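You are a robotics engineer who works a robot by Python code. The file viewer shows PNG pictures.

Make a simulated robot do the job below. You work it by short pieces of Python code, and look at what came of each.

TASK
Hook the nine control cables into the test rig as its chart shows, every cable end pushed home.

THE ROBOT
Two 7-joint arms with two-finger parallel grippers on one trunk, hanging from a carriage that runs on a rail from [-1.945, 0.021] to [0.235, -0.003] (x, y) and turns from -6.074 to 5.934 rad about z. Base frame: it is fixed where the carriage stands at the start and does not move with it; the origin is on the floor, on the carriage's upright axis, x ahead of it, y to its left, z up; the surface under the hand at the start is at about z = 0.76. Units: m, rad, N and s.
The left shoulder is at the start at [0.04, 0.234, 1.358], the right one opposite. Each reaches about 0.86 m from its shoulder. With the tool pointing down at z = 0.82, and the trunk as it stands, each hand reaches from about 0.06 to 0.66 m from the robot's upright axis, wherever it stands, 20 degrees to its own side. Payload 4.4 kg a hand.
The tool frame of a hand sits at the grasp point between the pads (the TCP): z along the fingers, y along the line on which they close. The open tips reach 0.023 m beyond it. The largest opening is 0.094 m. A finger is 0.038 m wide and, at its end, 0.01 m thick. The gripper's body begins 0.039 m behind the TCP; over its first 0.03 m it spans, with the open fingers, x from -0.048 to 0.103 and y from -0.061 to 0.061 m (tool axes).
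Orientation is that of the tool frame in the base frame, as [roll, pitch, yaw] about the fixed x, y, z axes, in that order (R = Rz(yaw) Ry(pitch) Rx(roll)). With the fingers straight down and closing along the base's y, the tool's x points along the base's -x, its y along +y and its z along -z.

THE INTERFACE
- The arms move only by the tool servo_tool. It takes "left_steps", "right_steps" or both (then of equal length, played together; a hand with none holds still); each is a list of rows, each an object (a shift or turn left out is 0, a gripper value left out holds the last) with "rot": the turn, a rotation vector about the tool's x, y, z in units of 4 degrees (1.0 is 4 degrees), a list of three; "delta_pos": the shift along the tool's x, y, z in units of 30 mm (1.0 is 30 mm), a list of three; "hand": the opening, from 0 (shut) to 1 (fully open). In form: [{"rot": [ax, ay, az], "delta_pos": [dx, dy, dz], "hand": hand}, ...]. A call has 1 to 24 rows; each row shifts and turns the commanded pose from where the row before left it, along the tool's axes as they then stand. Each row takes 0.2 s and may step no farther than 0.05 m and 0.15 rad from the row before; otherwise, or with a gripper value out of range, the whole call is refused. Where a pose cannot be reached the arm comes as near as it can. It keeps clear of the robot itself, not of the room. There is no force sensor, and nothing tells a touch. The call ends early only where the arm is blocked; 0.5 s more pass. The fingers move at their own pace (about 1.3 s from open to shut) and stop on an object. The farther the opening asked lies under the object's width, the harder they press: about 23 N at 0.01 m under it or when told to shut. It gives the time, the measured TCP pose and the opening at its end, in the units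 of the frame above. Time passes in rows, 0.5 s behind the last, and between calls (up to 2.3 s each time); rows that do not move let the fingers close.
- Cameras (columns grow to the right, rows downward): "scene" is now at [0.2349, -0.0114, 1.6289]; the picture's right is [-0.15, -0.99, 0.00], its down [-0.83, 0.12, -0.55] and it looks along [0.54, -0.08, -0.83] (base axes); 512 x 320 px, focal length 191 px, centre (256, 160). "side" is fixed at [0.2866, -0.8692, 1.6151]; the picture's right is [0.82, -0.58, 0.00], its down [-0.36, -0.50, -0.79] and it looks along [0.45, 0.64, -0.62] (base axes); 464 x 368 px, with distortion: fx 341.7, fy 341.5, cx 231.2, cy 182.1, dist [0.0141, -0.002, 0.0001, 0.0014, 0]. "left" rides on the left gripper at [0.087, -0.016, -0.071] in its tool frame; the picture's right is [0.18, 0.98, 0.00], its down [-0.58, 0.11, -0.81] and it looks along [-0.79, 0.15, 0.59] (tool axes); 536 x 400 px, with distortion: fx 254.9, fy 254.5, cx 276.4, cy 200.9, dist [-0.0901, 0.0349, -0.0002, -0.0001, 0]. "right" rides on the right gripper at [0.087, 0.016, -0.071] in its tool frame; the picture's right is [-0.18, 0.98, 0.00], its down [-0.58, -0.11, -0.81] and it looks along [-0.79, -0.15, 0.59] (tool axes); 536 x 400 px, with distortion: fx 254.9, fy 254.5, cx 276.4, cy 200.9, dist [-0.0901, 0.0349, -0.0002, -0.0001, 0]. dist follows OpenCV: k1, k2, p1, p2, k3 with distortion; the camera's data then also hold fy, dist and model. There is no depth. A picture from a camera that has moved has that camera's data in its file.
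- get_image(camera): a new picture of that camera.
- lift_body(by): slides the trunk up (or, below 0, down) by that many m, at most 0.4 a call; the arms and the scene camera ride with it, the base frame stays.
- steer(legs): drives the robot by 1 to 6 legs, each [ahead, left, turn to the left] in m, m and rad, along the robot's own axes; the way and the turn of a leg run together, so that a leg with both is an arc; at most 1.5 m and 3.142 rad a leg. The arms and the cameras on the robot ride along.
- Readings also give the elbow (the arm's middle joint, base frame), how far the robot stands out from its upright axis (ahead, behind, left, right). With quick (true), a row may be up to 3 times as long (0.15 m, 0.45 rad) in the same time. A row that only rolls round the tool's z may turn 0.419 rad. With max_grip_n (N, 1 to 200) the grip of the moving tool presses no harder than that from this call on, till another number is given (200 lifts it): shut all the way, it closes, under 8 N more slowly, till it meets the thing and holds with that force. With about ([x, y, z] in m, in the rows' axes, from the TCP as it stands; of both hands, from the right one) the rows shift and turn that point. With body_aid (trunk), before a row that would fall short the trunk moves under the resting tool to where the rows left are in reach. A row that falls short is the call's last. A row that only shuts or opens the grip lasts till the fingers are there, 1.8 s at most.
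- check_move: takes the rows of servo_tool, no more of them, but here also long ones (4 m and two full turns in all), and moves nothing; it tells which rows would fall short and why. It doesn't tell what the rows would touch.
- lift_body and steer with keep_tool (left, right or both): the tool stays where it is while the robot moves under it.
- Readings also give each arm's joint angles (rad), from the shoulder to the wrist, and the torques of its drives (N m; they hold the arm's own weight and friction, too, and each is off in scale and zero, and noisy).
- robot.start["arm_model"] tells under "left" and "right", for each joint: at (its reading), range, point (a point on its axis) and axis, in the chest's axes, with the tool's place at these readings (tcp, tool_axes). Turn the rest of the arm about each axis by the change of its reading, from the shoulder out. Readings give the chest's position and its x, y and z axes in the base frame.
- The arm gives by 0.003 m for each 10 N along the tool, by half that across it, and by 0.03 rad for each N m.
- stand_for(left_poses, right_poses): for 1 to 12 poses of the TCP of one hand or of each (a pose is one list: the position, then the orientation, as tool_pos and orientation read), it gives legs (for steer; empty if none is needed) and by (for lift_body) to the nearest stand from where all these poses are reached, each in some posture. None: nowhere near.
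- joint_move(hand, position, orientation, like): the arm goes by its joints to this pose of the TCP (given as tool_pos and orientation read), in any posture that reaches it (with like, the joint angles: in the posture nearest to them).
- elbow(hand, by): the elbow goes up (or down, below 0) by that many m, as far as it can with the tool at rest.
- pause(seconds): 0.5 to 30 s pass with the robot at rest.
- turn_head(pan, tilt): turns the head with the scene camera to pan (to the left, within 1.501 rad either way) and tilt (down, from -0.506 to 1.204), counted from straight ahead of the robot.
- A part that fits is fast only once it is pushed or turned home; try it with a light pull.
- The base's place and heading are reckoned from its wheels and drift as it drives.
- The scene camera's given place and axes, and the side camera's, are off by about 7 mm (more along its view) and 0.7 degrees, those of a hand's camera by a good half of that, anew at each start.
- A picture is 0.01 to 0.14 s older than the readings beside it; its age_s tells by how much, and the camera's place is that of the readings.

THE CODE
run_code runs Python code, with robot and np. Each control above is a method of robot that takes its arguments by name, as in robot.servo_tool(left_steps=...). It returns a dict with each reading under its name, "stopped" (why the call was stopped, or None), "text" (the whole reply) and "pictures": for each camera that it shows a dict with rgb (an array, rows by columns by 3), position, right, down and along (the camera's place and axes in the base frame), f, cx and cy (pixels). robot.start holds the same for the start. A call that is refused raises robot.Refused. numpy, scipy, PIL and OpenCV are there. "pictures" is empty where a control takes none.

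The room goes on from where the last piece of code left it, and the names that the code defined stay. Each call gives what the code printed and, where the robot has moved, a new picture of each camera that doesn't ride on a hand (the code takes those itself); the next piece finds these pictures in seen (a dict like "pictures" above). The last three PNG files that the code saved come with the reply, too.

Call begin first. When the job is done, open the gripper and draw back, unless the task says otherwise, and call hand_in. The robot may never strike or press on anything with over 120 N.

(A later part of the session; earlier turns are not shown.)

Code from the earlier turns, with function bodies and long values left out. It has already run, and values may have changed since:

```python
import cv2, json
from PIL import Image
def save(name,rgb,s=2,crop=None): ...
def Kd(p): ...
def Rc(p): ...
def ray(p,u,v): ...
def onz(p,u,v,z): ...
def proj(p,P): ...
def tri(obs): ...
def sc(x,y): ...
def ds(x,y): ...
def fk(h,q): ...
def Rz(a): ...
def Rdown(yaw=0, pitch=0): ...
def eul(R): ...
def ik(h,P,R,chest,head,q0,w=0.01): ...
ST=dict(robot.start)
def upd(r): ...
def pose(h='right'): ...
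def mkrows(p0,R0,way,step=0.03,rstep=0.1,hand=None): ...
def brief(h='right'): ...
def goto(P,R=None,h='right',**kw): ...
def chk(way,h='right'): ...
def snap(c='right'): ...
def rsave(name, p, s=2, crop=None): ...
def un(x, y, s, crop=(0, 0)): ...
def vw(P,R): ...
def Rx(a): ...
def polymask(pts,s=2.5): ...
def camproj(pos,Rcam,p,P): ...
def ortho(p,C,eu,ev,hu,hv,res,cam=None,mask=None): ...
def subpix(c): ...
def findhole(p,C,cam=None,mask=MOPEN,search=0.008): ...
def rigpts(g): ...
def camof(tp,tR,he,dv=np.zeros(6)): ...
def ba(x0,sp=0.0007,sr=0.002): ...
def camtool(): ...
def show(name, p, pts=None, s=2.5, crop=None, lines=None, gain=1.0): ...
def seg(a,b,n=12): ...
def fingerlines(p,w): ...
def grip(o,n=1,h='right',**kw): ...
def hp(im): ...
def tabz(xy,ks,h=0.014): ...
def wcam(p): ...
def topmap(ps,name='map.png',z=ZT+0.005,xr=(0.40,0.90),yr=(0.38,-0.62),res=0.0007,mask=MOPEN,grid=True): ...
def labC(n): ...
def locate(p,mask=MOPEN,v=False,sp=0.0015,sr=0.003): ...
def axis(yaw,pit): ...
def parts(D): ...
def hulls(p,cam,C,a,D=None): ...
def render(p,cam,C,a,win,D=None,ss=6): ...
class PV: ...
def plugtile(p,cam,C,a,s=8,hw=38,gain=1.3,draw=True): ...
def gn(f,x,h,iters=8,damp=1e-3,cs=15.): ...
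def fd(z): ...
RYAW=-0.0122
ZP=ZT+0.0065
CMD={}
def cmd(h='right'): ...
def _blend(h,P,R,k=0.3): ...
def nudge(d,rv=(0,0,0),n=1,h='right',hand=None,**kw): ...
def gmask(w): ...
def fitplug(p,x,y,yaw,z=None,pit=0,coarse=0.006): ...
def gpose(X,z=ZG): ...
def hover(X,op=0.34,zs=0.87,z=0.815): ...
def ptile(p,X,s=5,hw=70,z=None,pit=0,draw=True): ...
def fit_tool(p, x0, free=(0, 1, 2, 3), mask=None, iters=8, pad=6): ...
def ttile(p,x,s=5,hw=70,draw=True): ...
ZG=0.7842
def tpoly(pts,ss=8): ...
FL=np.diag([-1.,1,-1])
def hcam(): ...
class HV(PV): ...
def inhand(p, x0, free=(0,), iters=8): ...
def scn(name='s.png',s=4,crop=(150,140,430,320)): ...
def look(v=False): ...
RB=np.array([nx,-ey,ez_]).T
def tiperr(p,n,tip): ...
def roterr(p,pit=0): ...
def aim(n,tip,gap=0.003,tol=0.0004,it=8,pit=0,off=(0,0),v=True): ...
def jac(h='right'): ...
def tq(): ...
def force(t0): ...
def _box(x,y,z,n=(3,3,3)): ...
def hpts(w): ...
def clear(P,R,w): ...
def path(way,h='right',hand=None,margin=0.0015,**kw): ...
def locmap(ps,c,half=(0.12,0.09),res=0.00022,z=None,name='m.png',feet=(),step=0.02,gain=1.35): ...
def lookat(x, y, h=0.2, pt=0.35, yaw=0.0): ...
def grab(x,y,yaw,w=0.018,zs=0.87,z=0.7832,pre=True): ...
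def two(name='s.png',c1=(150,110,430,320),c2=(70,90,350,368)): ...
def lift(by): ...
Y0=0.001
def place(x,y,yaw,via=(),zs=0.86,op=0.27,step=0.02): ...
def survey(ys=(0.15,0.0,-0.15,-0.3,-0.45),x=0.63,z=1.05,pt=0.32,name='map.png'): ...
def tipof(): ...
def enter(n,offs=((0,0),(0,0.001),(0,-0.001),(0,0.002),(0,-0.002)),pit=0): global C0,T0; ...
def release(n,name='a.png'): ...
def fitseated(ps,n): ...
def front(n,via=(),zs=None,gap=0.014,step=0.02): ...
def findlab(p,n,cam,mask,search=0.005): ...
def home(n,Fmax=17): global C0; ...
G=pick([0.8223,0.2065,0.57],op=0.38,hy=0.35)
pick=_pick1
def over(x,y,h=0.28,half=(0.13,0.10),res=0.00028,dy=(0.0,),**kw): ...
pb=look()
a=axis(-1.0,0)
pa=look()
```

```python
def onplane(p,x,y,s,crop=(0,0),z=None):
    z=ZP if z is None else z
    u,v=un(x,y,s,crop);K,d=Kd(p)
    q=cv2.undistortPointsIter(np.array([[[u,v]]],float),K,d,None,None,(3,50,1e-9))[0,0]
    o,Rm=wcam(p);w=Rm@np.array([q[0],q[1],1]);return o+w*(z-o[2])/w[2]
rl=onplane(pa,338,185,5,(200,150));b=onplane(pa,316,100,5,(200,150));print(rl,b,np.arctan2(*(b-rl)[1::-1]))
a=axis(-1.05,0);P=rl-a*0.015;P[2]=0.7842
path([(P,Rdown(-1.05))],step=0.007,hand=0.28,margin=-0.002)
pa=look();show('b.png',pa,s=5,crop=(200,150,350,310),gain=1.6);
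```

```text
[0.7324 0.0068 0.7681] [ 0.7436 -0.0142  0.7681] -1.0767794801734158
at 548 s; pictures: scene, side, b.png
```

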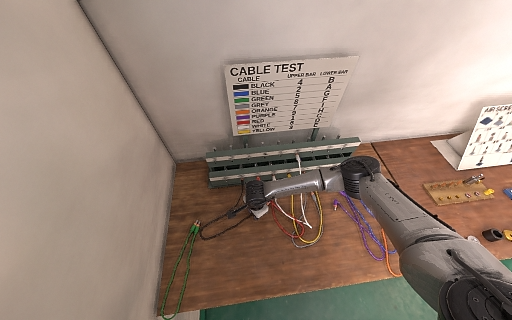

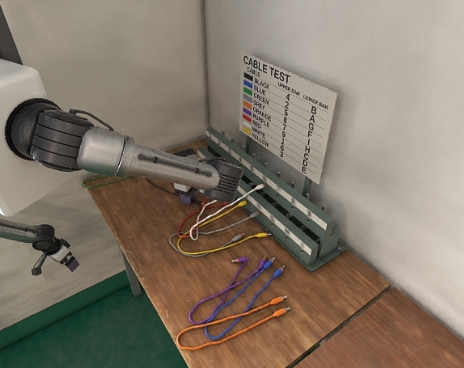

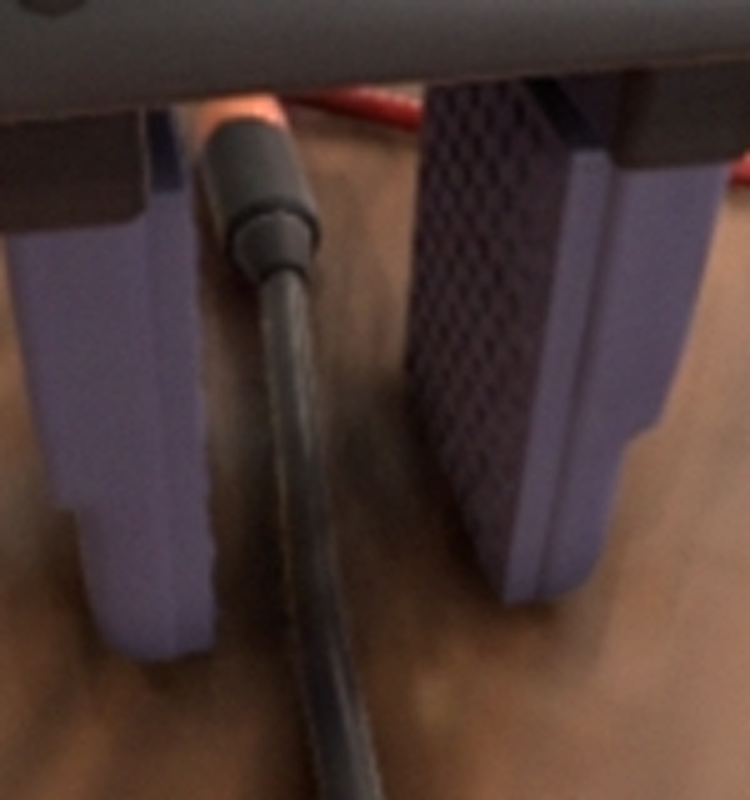

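```python
def slidepick(X,xc=0.0245,op=0.3,name='p.png'):
    global G
    for it in range(3):
        a=axis(X[2],0);n=np.array([-a[1],a[0],0]);P=np.array([X[0],X[1],ZG])-a*xc-n*Y0
        path([(P,Rdown(X[2]))],step=0.007,hand=op,margin=-0.002)
        p2=look();X1,s=fitplug(p2,*X,coarse=0.006);print('slide',X1,round(s,1))
        d=np.hypot(*(X1-X)[:2]);X=X1
        if d<0.003: break
    F=RB*0;R=p2['vR']@FL;c=R.T@(np.array([X[0],X[1],ZP])-p2['vp']);ry=X[2]-np.arctan2(R[1,0],R[0,0])
    x,s=fit_tool(p2,[c[0],c[1],c[2],ry,0]);zr=ZP-p2['vp'][2]+0.0005
    w=grip(0,2);p3=look()
    z=0.65*(x[2]-0.0002)+0.35*zr if abs(x[2]-zr)<0.0025 else zr
    xi,si,ca=inhand(p3,[x[0],Y0,z,0,0]);G=dict(open=x,z=z,x=xi[0],p=p3,w=w)
    print('open fit',(x*1e3).round(2),round(s,1),'zr',round(zr*1e3,2),'w',w,'held x',round(xi[0]*1e3,2),round(si,1))
    Image.fromarray(np.hstack([ttile(p2,x,4,60),ttile(p3,xi,4,60),ttile(p3,xi,4,60,False)])).save(name);return G
rl=onplane(pa,283,283,5,(200,150));X,s=fitplug(pa,*(rl+axis(-1.0,0)*0.037)[:2],-1.0,coarse=0.003);print(rl,X,s)
G=slidepick(X)
```

```text
[ 0.7406 -0.0058  0.7681] [ 0.7589 -0.0344 -1.    ] 6.260011665767563
slide [ 0.7591 -0.0388 -1.0878] 8.5
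slide [ 0.759  -0.0393 -1.0771] 8.4
open fit [ 24.14   1.19 -16.88   8.56   0.  ] 8.4 zr -15.8 w 0.0121 held x 24.51 3.1
at 552 s; pictures: scene, side, p.png
```

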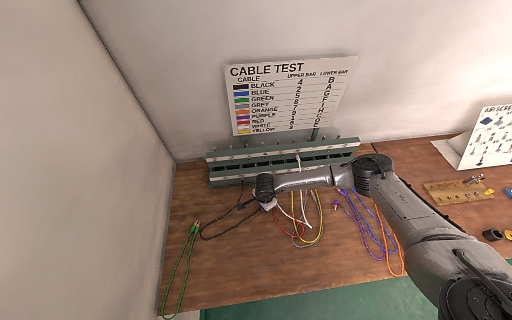

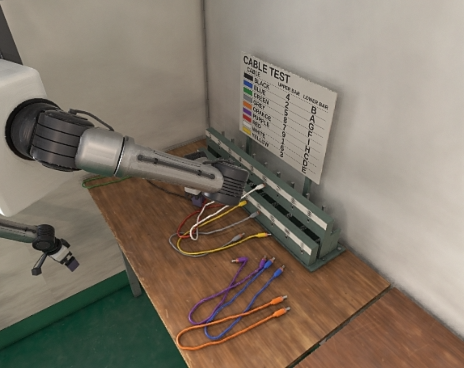

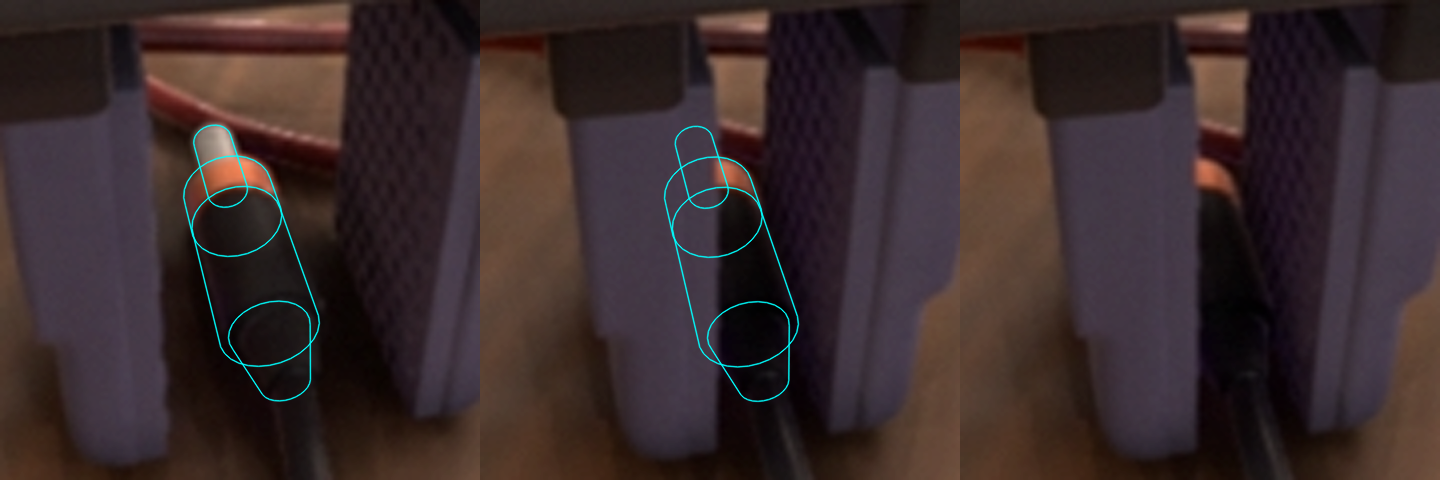

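```python
P,R=cmd();a=axis(-1.08,0)
path([(P-a*0.025+[0,0,0.006],None),(P-a*0.03+[0,0,0.06],None)],step=0.01,margin=-0.002)
via=[((0.76,-0.06,0.92),Rdown(-0.4)),((0.81,-0.07,0.92),Rdown(0.1))]
if front('4',via=via,zs=0.91) and enter('4',offs=((0,0),)) and home('4'): release('4')
```

```text
loc LB LC LD LE LF L2 2 3 L6 L7 7 rms 0.22 dv [-1.2  0.3  0.1  0.8 -2.7  2.2] sd [0.07 0.08 0.08]
in hand x 24.65 was 24.51 pitch fit 0.03 w 0.0121
aimed True [-2.73 -0.28 -0.27] 10 [0.05 0.06 0.06]
    1.5 [-0.16  0.28 -0.72] [ 1.2 -0.2  0.1]
    4.0 [ 2.36  0.01 -0.71] [ 1.9  0.  -0.4]
    6.5 [ 4.39  0.18 -0.09] [ 3.4  0.7 -1.1]
push 10:7.7/4N 12:8.8/7N 16:10.0/11N 17:12.9/10N 19:13.9/11N 20:14.6/14N 22:14.7/19N end [14.72  0.1  -0.68]
relaxed [14.7   0.06 -0.7 ] [ 2.6  0.  -3.4]
seated 4 [0.67 0.   0.  ] [-0.017  0.147] 10.5 [6, 9, 12]
at 571 s; pictures: scene, side, g.png, a.png
```

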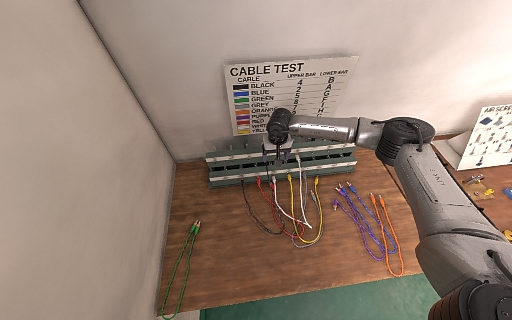

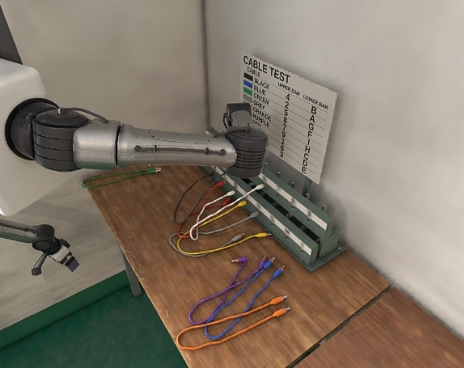

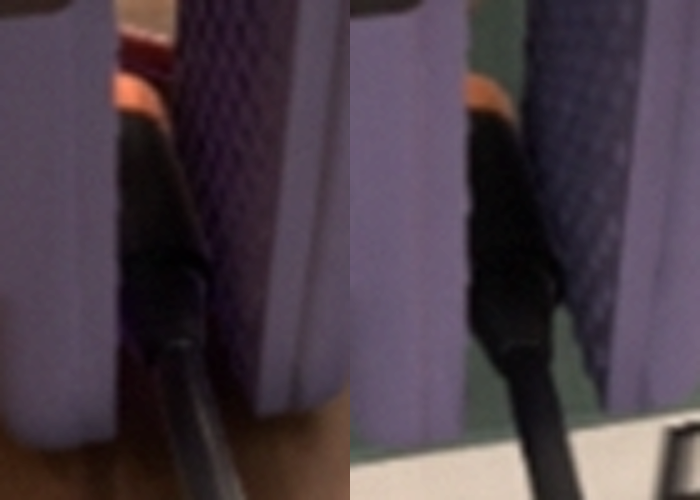

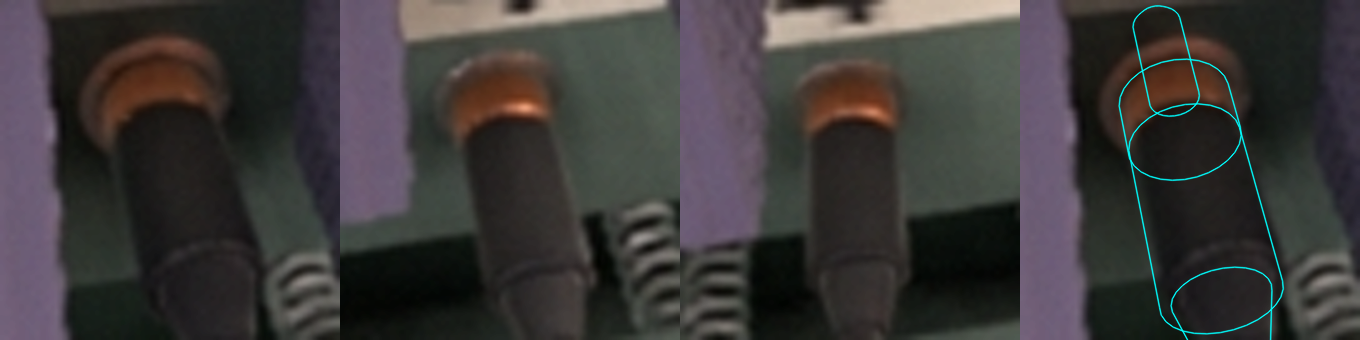

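```python
goto((0.80,-0.08,1.0),None)
m1=over(0.66,-0.40,h=0.36,half=(0.2,0.21),res=0.00042,dy=(0.0,0.08,-0.07))
```

```text
at 577 s; pictures: scene, side, m.png
```

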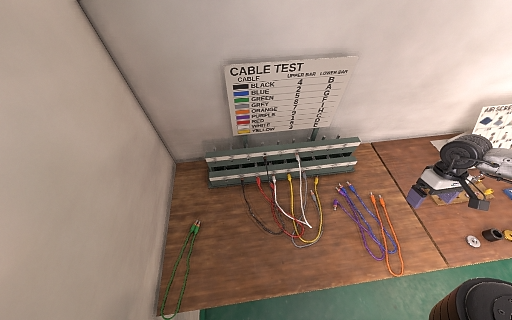

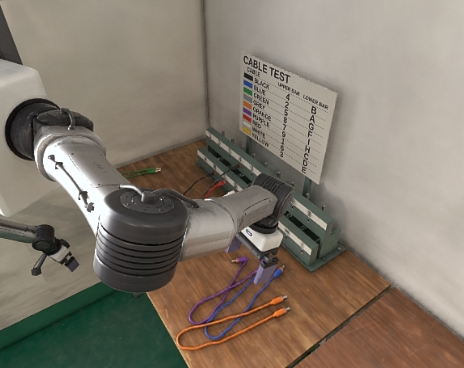

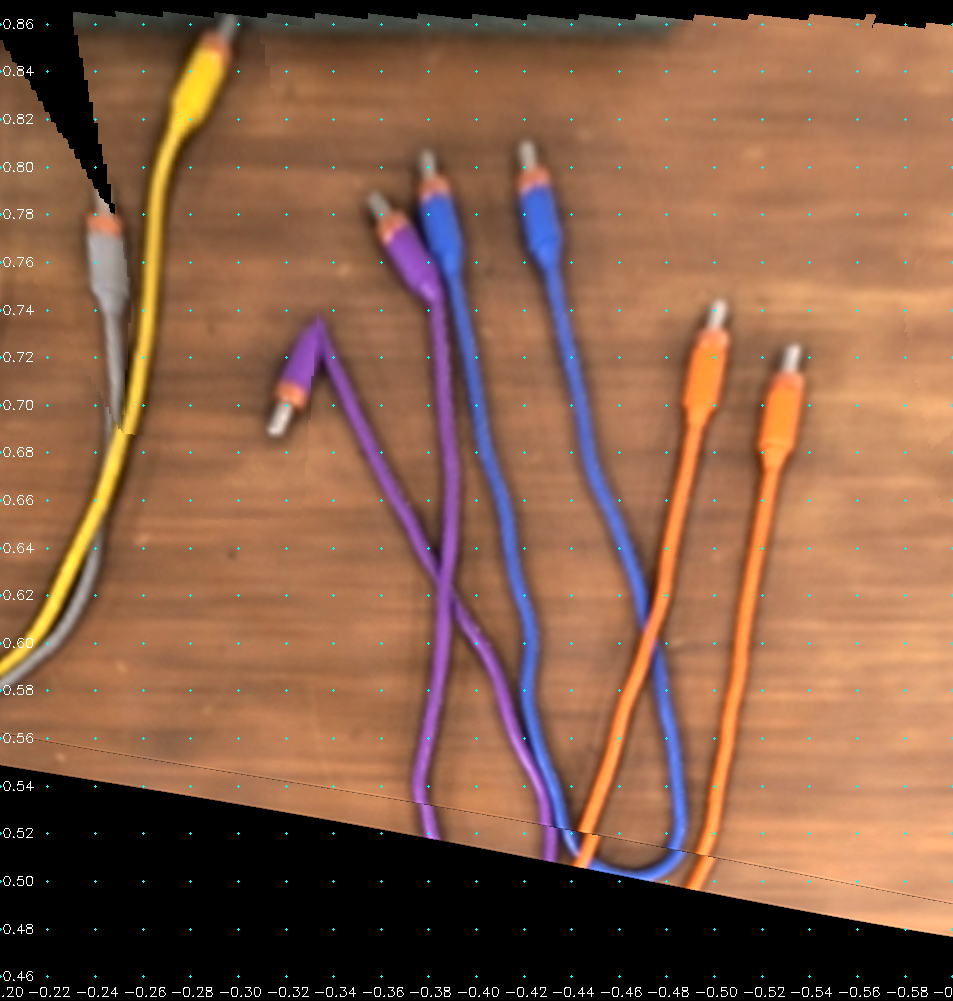

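```python
G=pick([0.797,-0.4235,0.18],op=0.32,zs=0.90)
path([((0.79,-0.42,0.81),Rdown(0.1)),((0.82,-0.41,0.87),None),((0.83,-0.40,0.96),None)],step=0.012,v=True)
two()
```

```text
hover [ 0.7931 -0.4239  0.2118] 5.1
pick [ 0.7934 -0.4233  0.211 ] open fit [ 23.93   0.98 -16.48   1.71   0.  ] 5.6 zr -16.38 n 2 w 0.0116 held x 24.25 5.4
t=588.4 right p=[ 0.8288 -0.4008  0.9585] e=[-3.138  0.002 -3.045] w=0.0116 q=[ 1.34  1.52 -1.71  1.63 -1.61  1.2  -2.72] el=[ 0.553 -0.525  1.242] out=[0.441, 0.177, 0.416, 0.677] cz=1.2572 stop=None
at 589 s; pictures: scene, side, p.png, s.png
```

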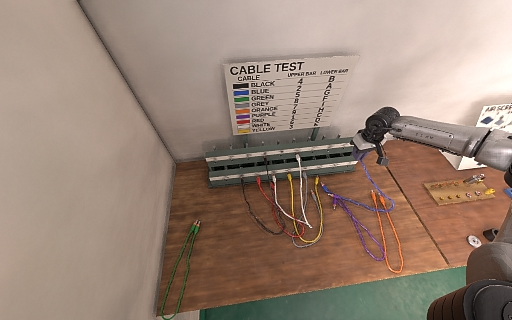

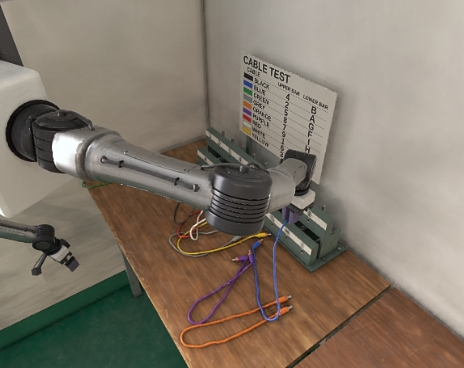

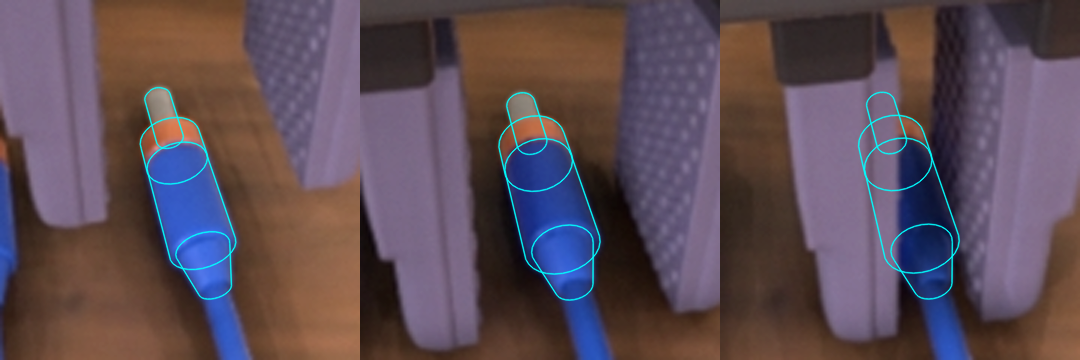

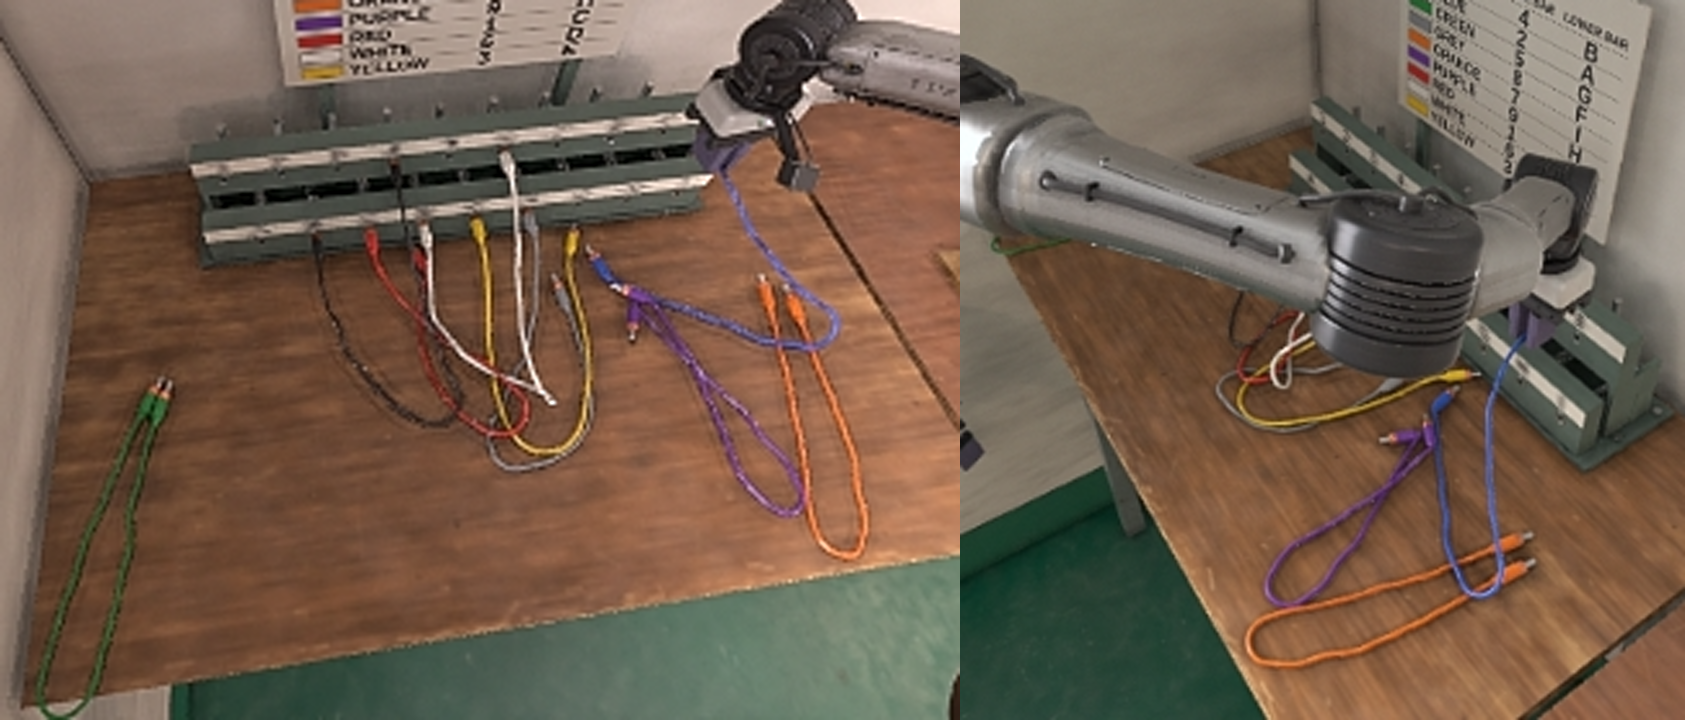

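```python
path([((0.79,-0.42,1.05),Rdown(0)),((0.76,-0.42,1.12),None)],step=0.015,v=True)
lift(0.15);two('s1.png',c1=(150,90,450,320),c2=(100,0,400,368))
lift(0.15);upd(robot.pause(seconds=1.0));two(c1=(150,90,450,320),c2=(100,0,400,368))
```

```text
t=592.1 right p=[ 0.76   -0.4202  1.1177] e=[-3.139 -0.002 -3.137] w=0.0116 q=[ 1.46  1.78 -1.41  1.91 -1.53  1.62 -2.6 ] el=[ 0.465 -0.562  1.266] out=[0.371, 0.177, 0.416, 0.673] cz=1.2572 stop=None
t=594.8 right p=[ 0.7596 -0.4181  1.2673] e=[-3.139  0.    -3.137] w=0.0116 q=[ 1.55  1.78 -1.49  1.91 -1.55  1.63 -2.6 ] el=[ 0.463 -0.56   1.411] out=[0.371, 0.174, 0.414, 0.672] cz=1.4073 stop=None
t=598.5 right p=[ 0.7598 -0.4183  1.419 ] e=[-3.139  0.    -3.137] w=0.0116 q=[ 1.55  1.78 -1.48  1.91 -1.55  1.63 -2.6 ] el=[ 0.467 -0.562  1.561] out=[0.371, 0.176, 0.415, 0.672] cz=1.5574 stop=None
at 601 s; pictures: scene, side, s1.png, s.png
```

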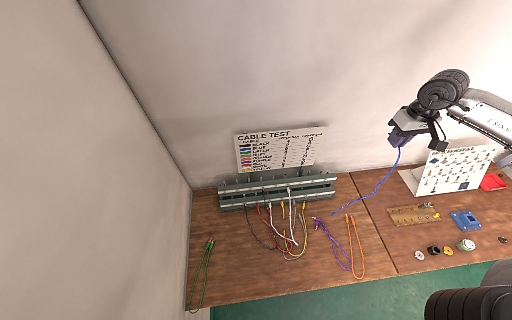

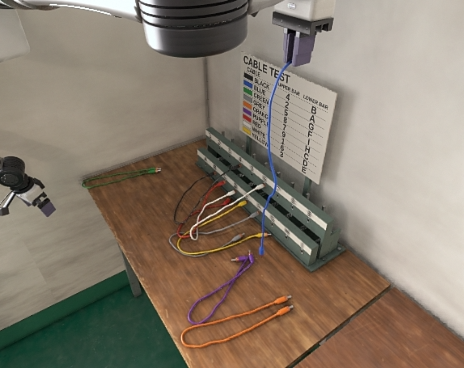

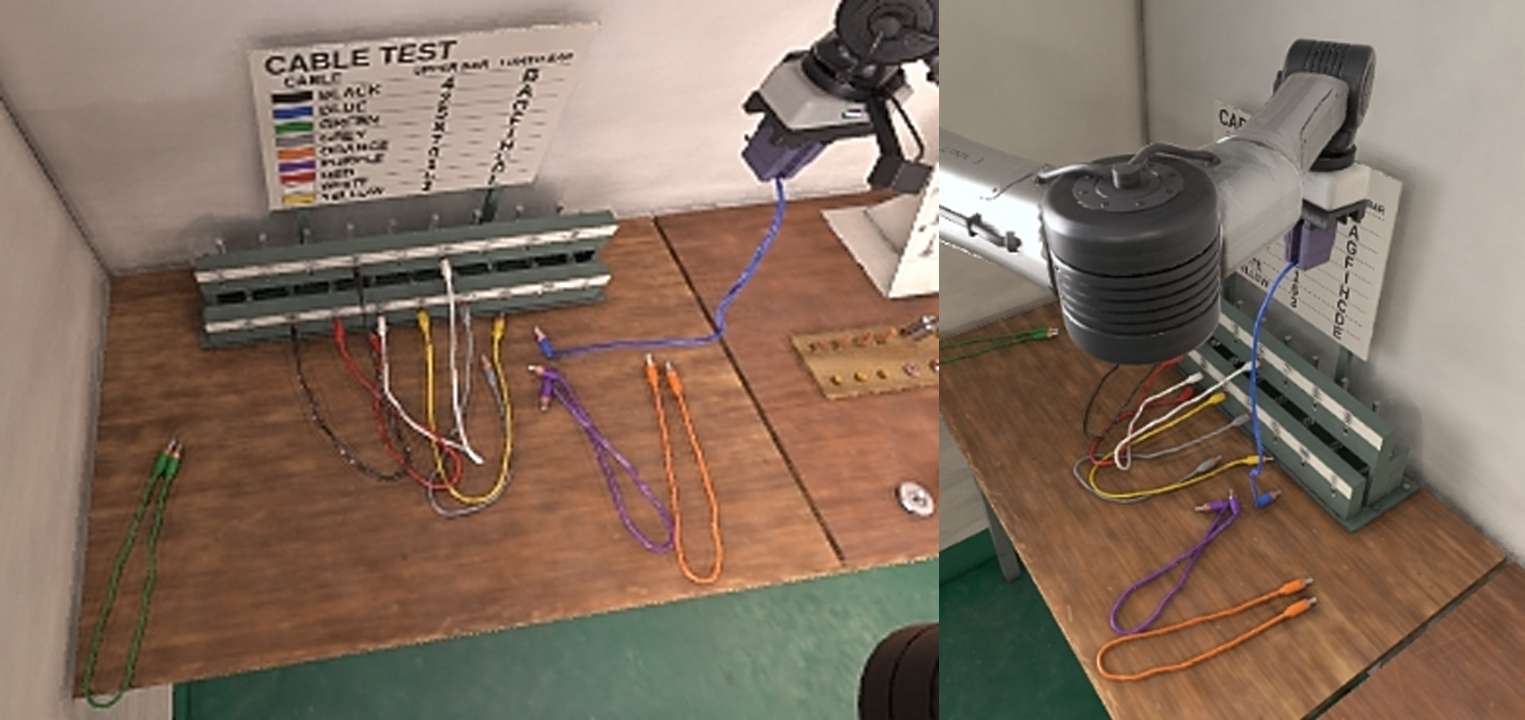

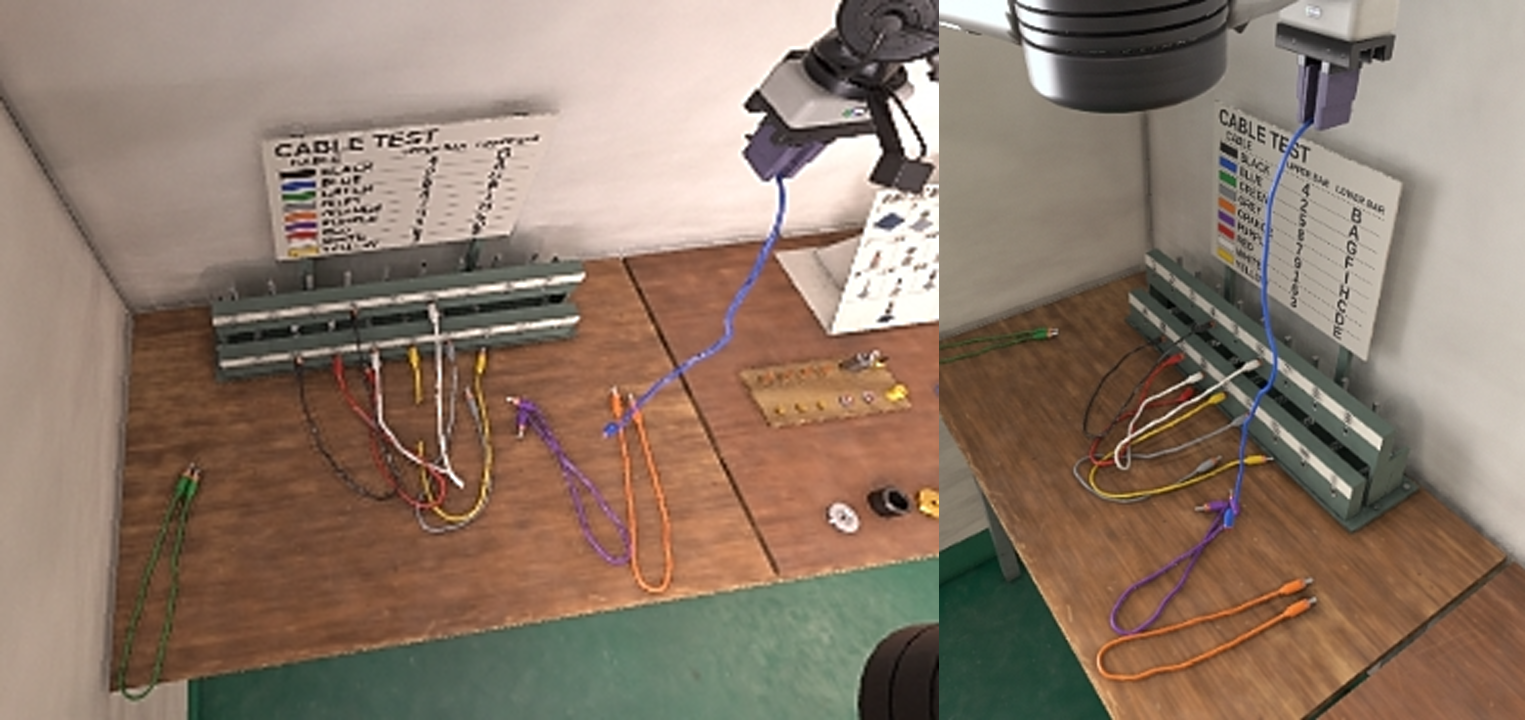

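```python
lift(0.05)
way=[((0.735,-0.3,1.465),None),((0.735,0.0,1.465),None),((0.82,0.185,1.45),Rdown(0))]
print(chk(way)['text']);path(way,step=0.015,v=True);upd(robot.pause(seconds=2.0))
lift(-0.07)
two(c1=(120,60,420,320),c2=(60,0,360,368))
```

```text
t=604.9 right p=[ 0.761  -0.4204  1.4686] e=[-3.139 -0.002 -3.137] w=0.0116 q=[ 1.54  1.78 -1.47  1.91 -1.54  1.63 -2.6 ] el=[ 0.468 -0.561  1.612] out=[0.371, 0.176, 0.416, 0.673] cz=1.6064 stop=None
every row is in reach
t=615.4 right p=[0.8218 0.1883 1.4504] e=[-3.141  0.003  3.139] w=0.0116 q=[ 1.54  0.29 -1.51  1.26 -1.62  1.61 -1.76] el=[ 0.726 -0.126  1.6  ] out=[0.673, 0.175, 0.414, 0.385] cz=1.6088 stop=None
t=619.3 right p=[0.8217 0.187  1.3813] e=[-3.141  0.003  3.139] w=0.0116 q=[ 1.55  0.3  -1.52  1.26 -1.61  1.6  -1.76] el=[ 0.726 -0.129  1.534] out=[0.672, 0.175, 0.414, 0.385] cz=1.5385 stop=None
at 620 s; pictures: scene, side, s.png
```

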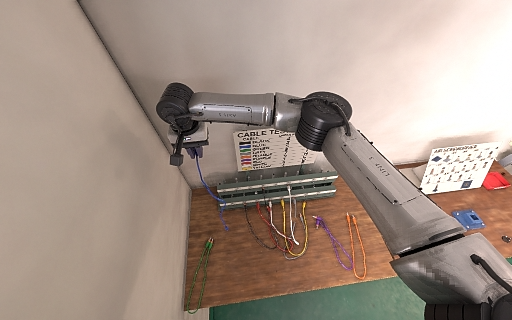

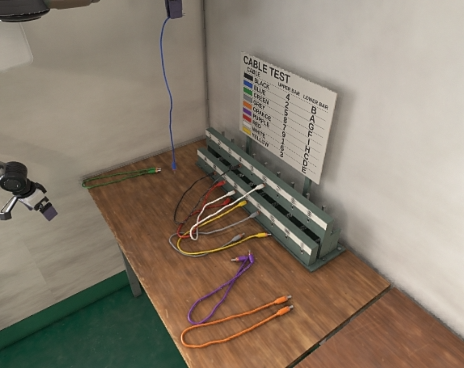

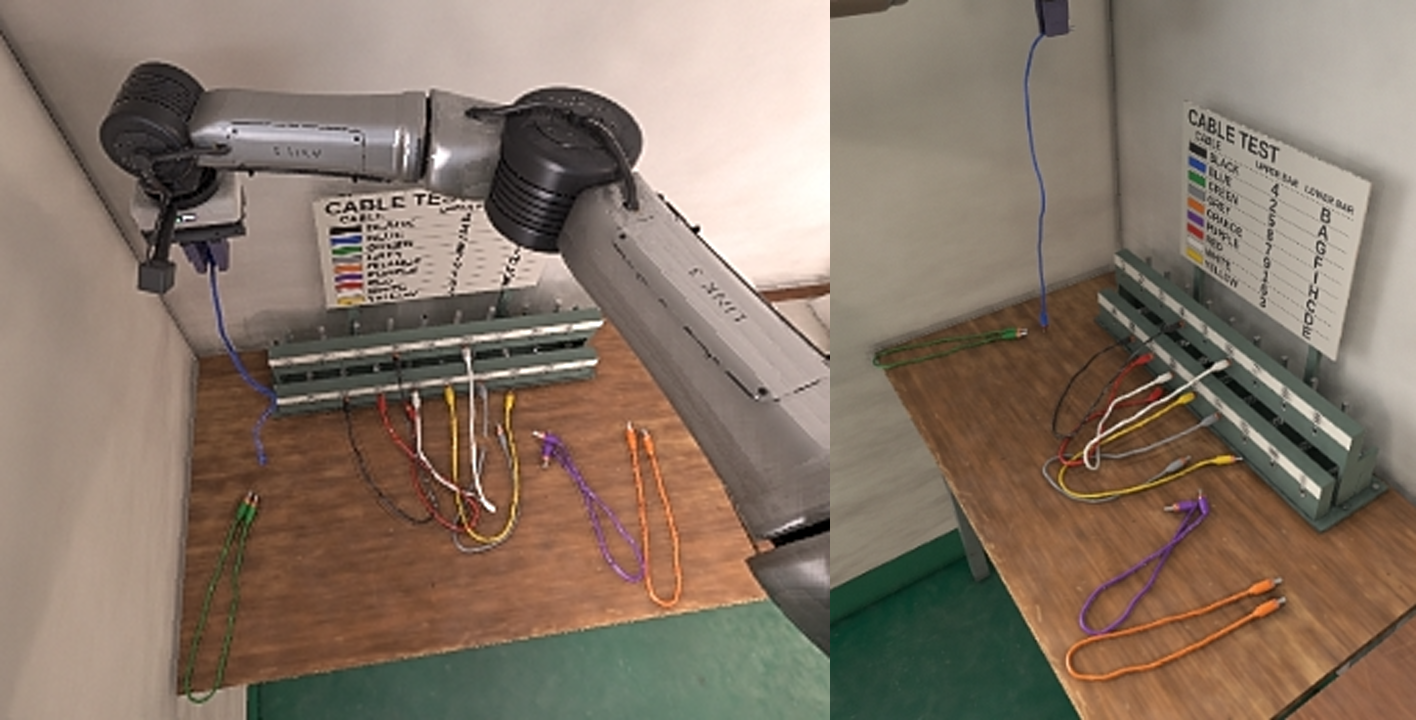

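```python
path([((0.86,0.165,1.375),None)],step=0.008);upd(robot.pause(seconds=1.0))
way=[((0.845,0.165,1.35),None),((0.76,0.16,1.325),None),((0.68,0.16,1.26),None),((0.60,0.16,1.16),None)]
print(chk(way)['text']);path(way,step=0.012,v=True)
two(c1=(120,90,420,320),c2=(40,0,340,368))
```

```text
every row is in reach
t=633.7 right p=[0.6019 0.1591 1.1578] e=[-3.141  0.003  3.139] w=0.0116 q=[ 1.18  0.31 -1.76  1.8  -2.01  1.38 -1.16] el=[ 0.702 -0.142  1.395] out=[0.47, 0.175, 0.414, 0.381] cz=1.5385 stop=None
at 635 s; pictures: scene, side, s.png
```

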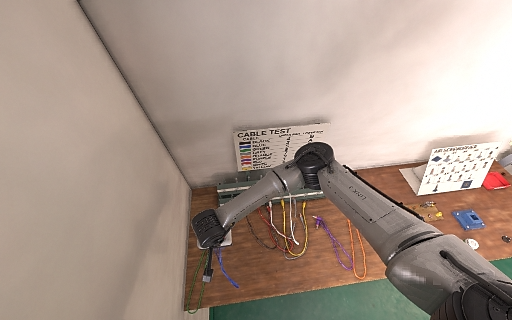

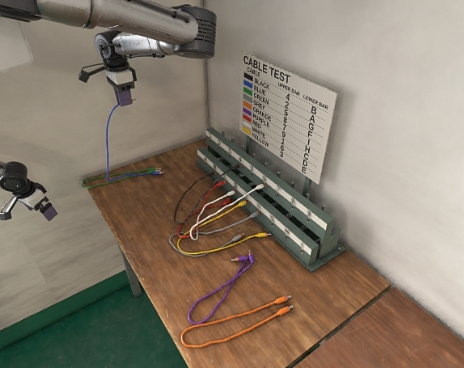

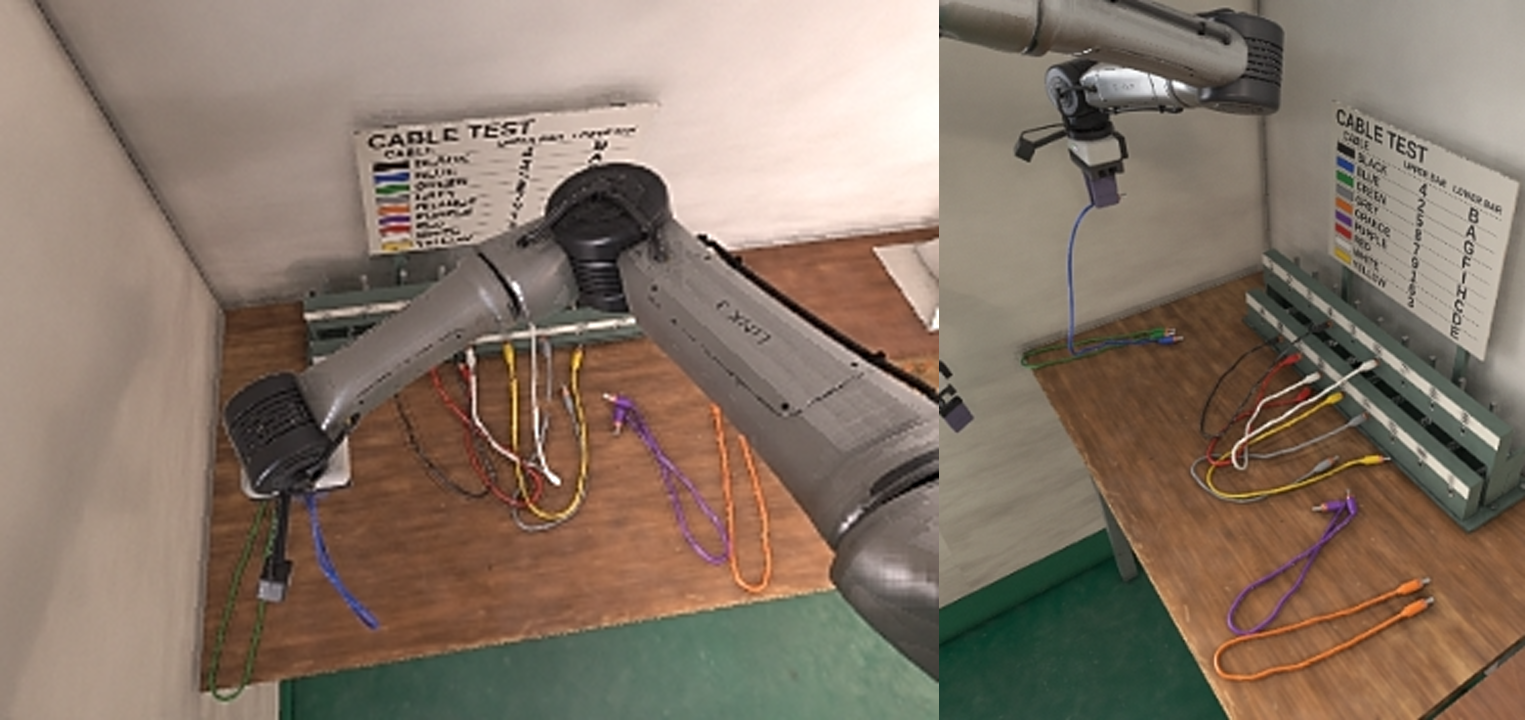

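```python
def liftk(by):
    r=upd(robot.lift_body(by=by,keep_tool='right'));CMD.clear();print(brief());return r
path([((0.66,0.14,1.09),None)],step=0.012)
liftk(1.258-ST['chest position'][2])
path([((0.74,0.125,0.98),None),((0.79,0.125,0.89),Rdown(RYAW))],step=0.012,v=True)
print(front('A',zs=0.88,step=0.012));two()
```

```text
t=642.5 right p=[0.6593 0.1419 1.09  ] e=[-3.141  0.003  3.139] w=0.0116 q=[ 1.52  0.43 -1.54  1.92 -1.61  1.6  -1.24] el=[ 0.734 -0.175  1.243] out=[0.501, 0.175, 0.415, 0.422] cz=1.259 stop=None
t=647.2 right p=[0.7902 0.1254 0.8896] e=[-3.141  0.001  3.133] w=0.0116 q=[ 1.25  0.42 -1.67  1.39 -1.83  1.3  -1.7 ] el=[ 0.718 -0.181  1.145] out=[0.618, 0.175, 0.414, 0.431] cz=1.259 stop=None
loc LC LD L4 rms 0.01 dv [-0.1 -1.5 -0.4  1.  -0.2 -0.9] sd [0.46 0.32 0.44]
in hand x 24.69 was 24.25 pitch fit 0.017 w 0.0116
True
at 649 s; pictures: scene, side, g.png, s.png
```

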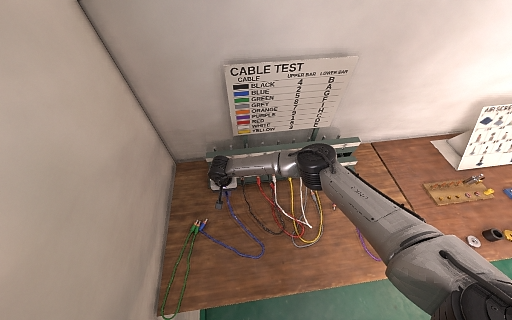

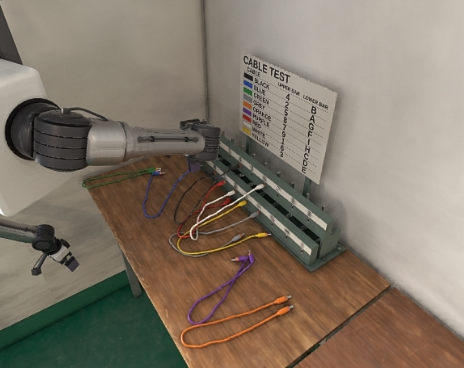

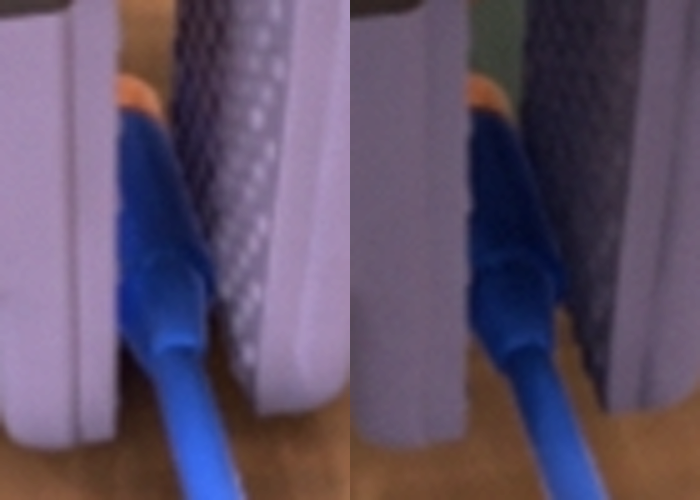

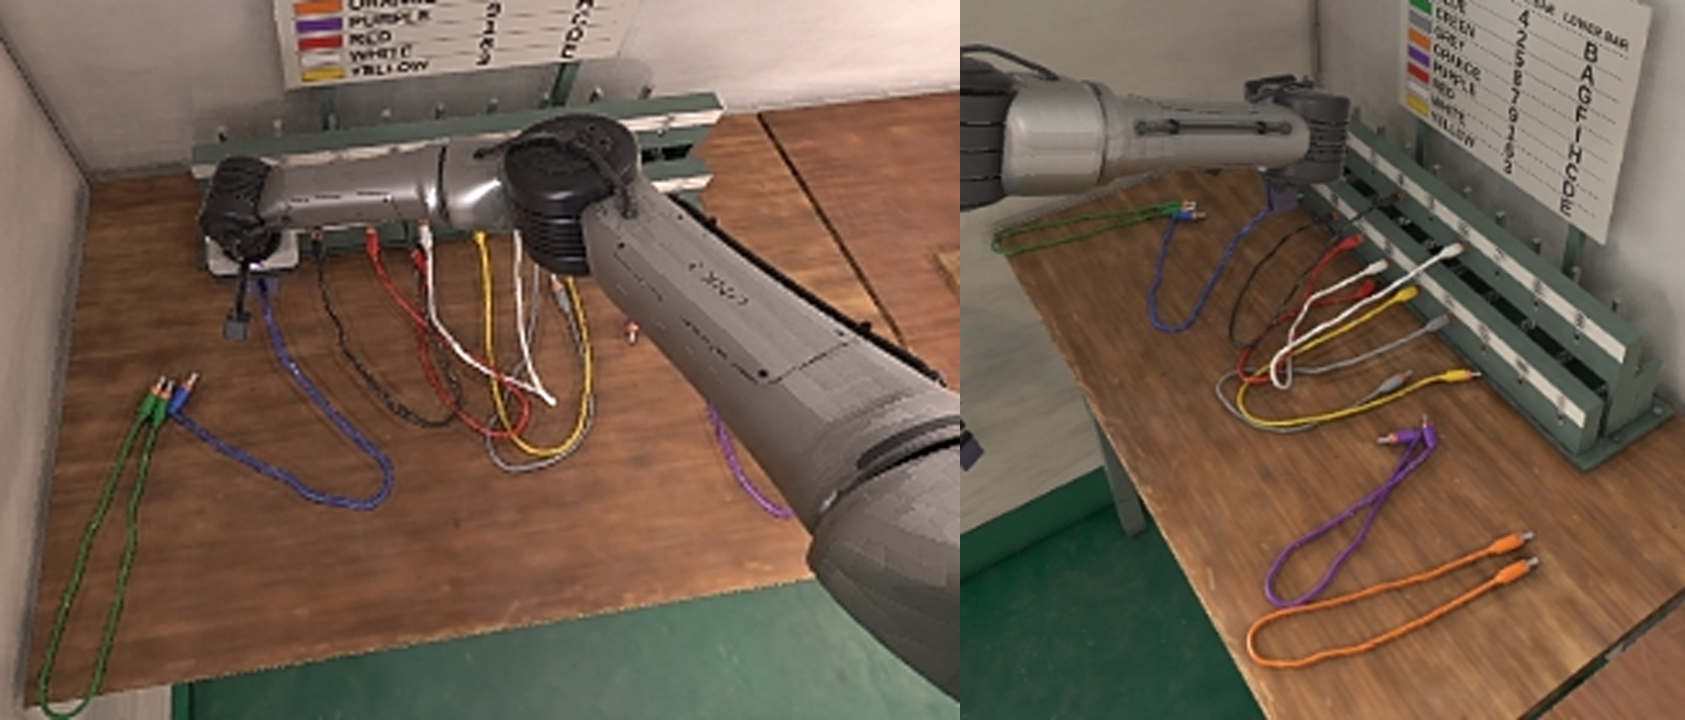

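```python
p,ok=aim('A',tipof(),gap=0.003,tol=0.0005);p=look(True);show('b.png',p,s=2,gain=1.4)
if enter('A',offs=((0,0),(0,0.0012),(0,-0.0012),(0.0012,0),(-0.0012,0))) and home('A'): release('A')
```

```text
aim [-14.66   1.31   0.04] [ 0.4 -1.2  2.7] 3 [0.46 0.32 0.44]
  aim [ 0.11 -1.2   0.17] [ 1.8 -0.3  3.5] 3 [0.41 0.3  0.41]
  aim [ 0.85 -0.25  0.2 ] [ 1.9 -1.   3.8] 3 [0.41 0.3  0.4 ]
loc LC LD L4 rms 0.0 dv [ 0.1  0.1 -0.5  0.4  0.   0.1] sd [0.41 0.3  0.4 ]
aimed True [-2.15 -0.25  0.2 ] 3 [0.41 0.3  0.4 ]
    1.5 [ 1.45 -0.13  0.36] [ 0.8  0.2 -0.1]
    4.0 [ 3.12 -0.09  0.2 ] [ 2.9  0.3 -3.2]
    6.5 [ 5.66 -0.35  0.02] [ 2.4  0.5 -4.3]
push 10:7.3/5N 12:8.8/9N 16:12.3/9N 17:13.4/9N 19:13.6/13N 20:13.7/16N 22:13.8/18N end [13.76  0.11 -0.15]
relaxed [13.86  0.05 -0.17] [ 3.4 -3.2 -2.3]
seated A [-1.31  0.    0.  ] [-0.009 -0.053] 8.0 [2, 5, 5]
at 662 s; pictures: scene, side, b.png, a.png
```

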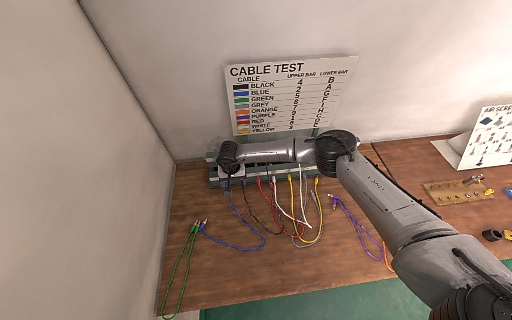

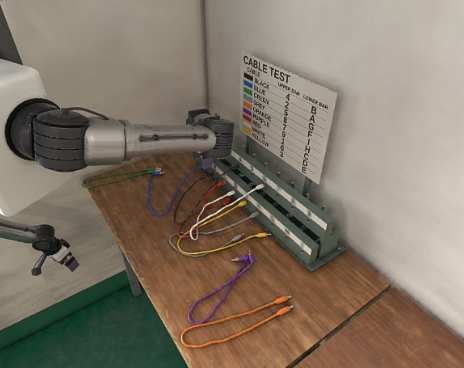

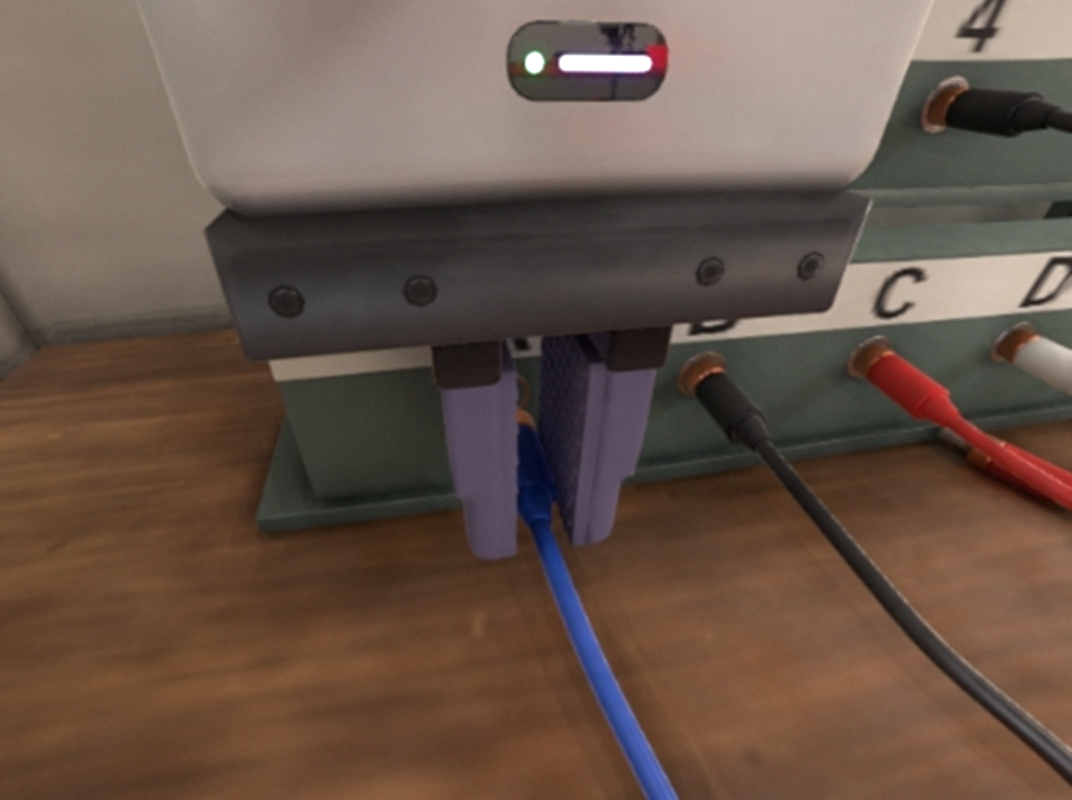

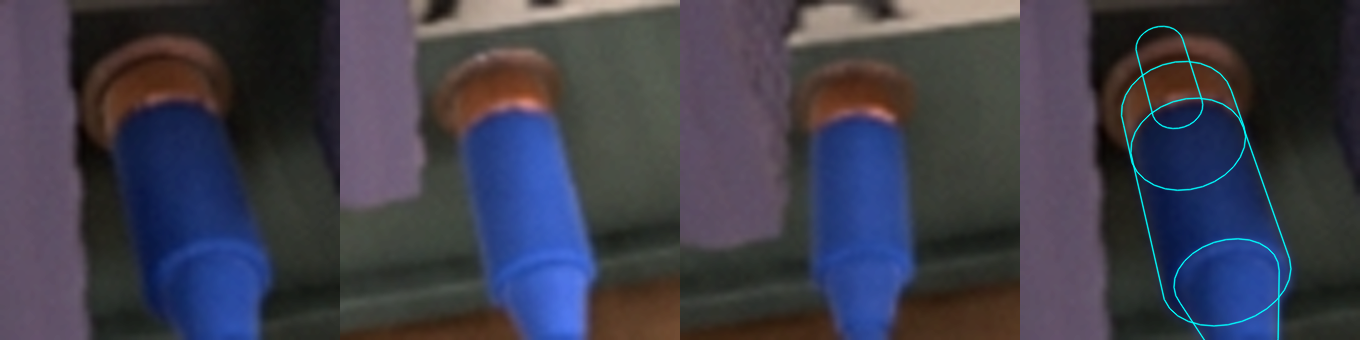

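```python
m1=over(0.68,0.15,h=0.32,half=(0.2,0.16),res=0.00036,dy=(0.03,-0.05))
```

```text
at 665 s; pictures: scene, side, m.png
```

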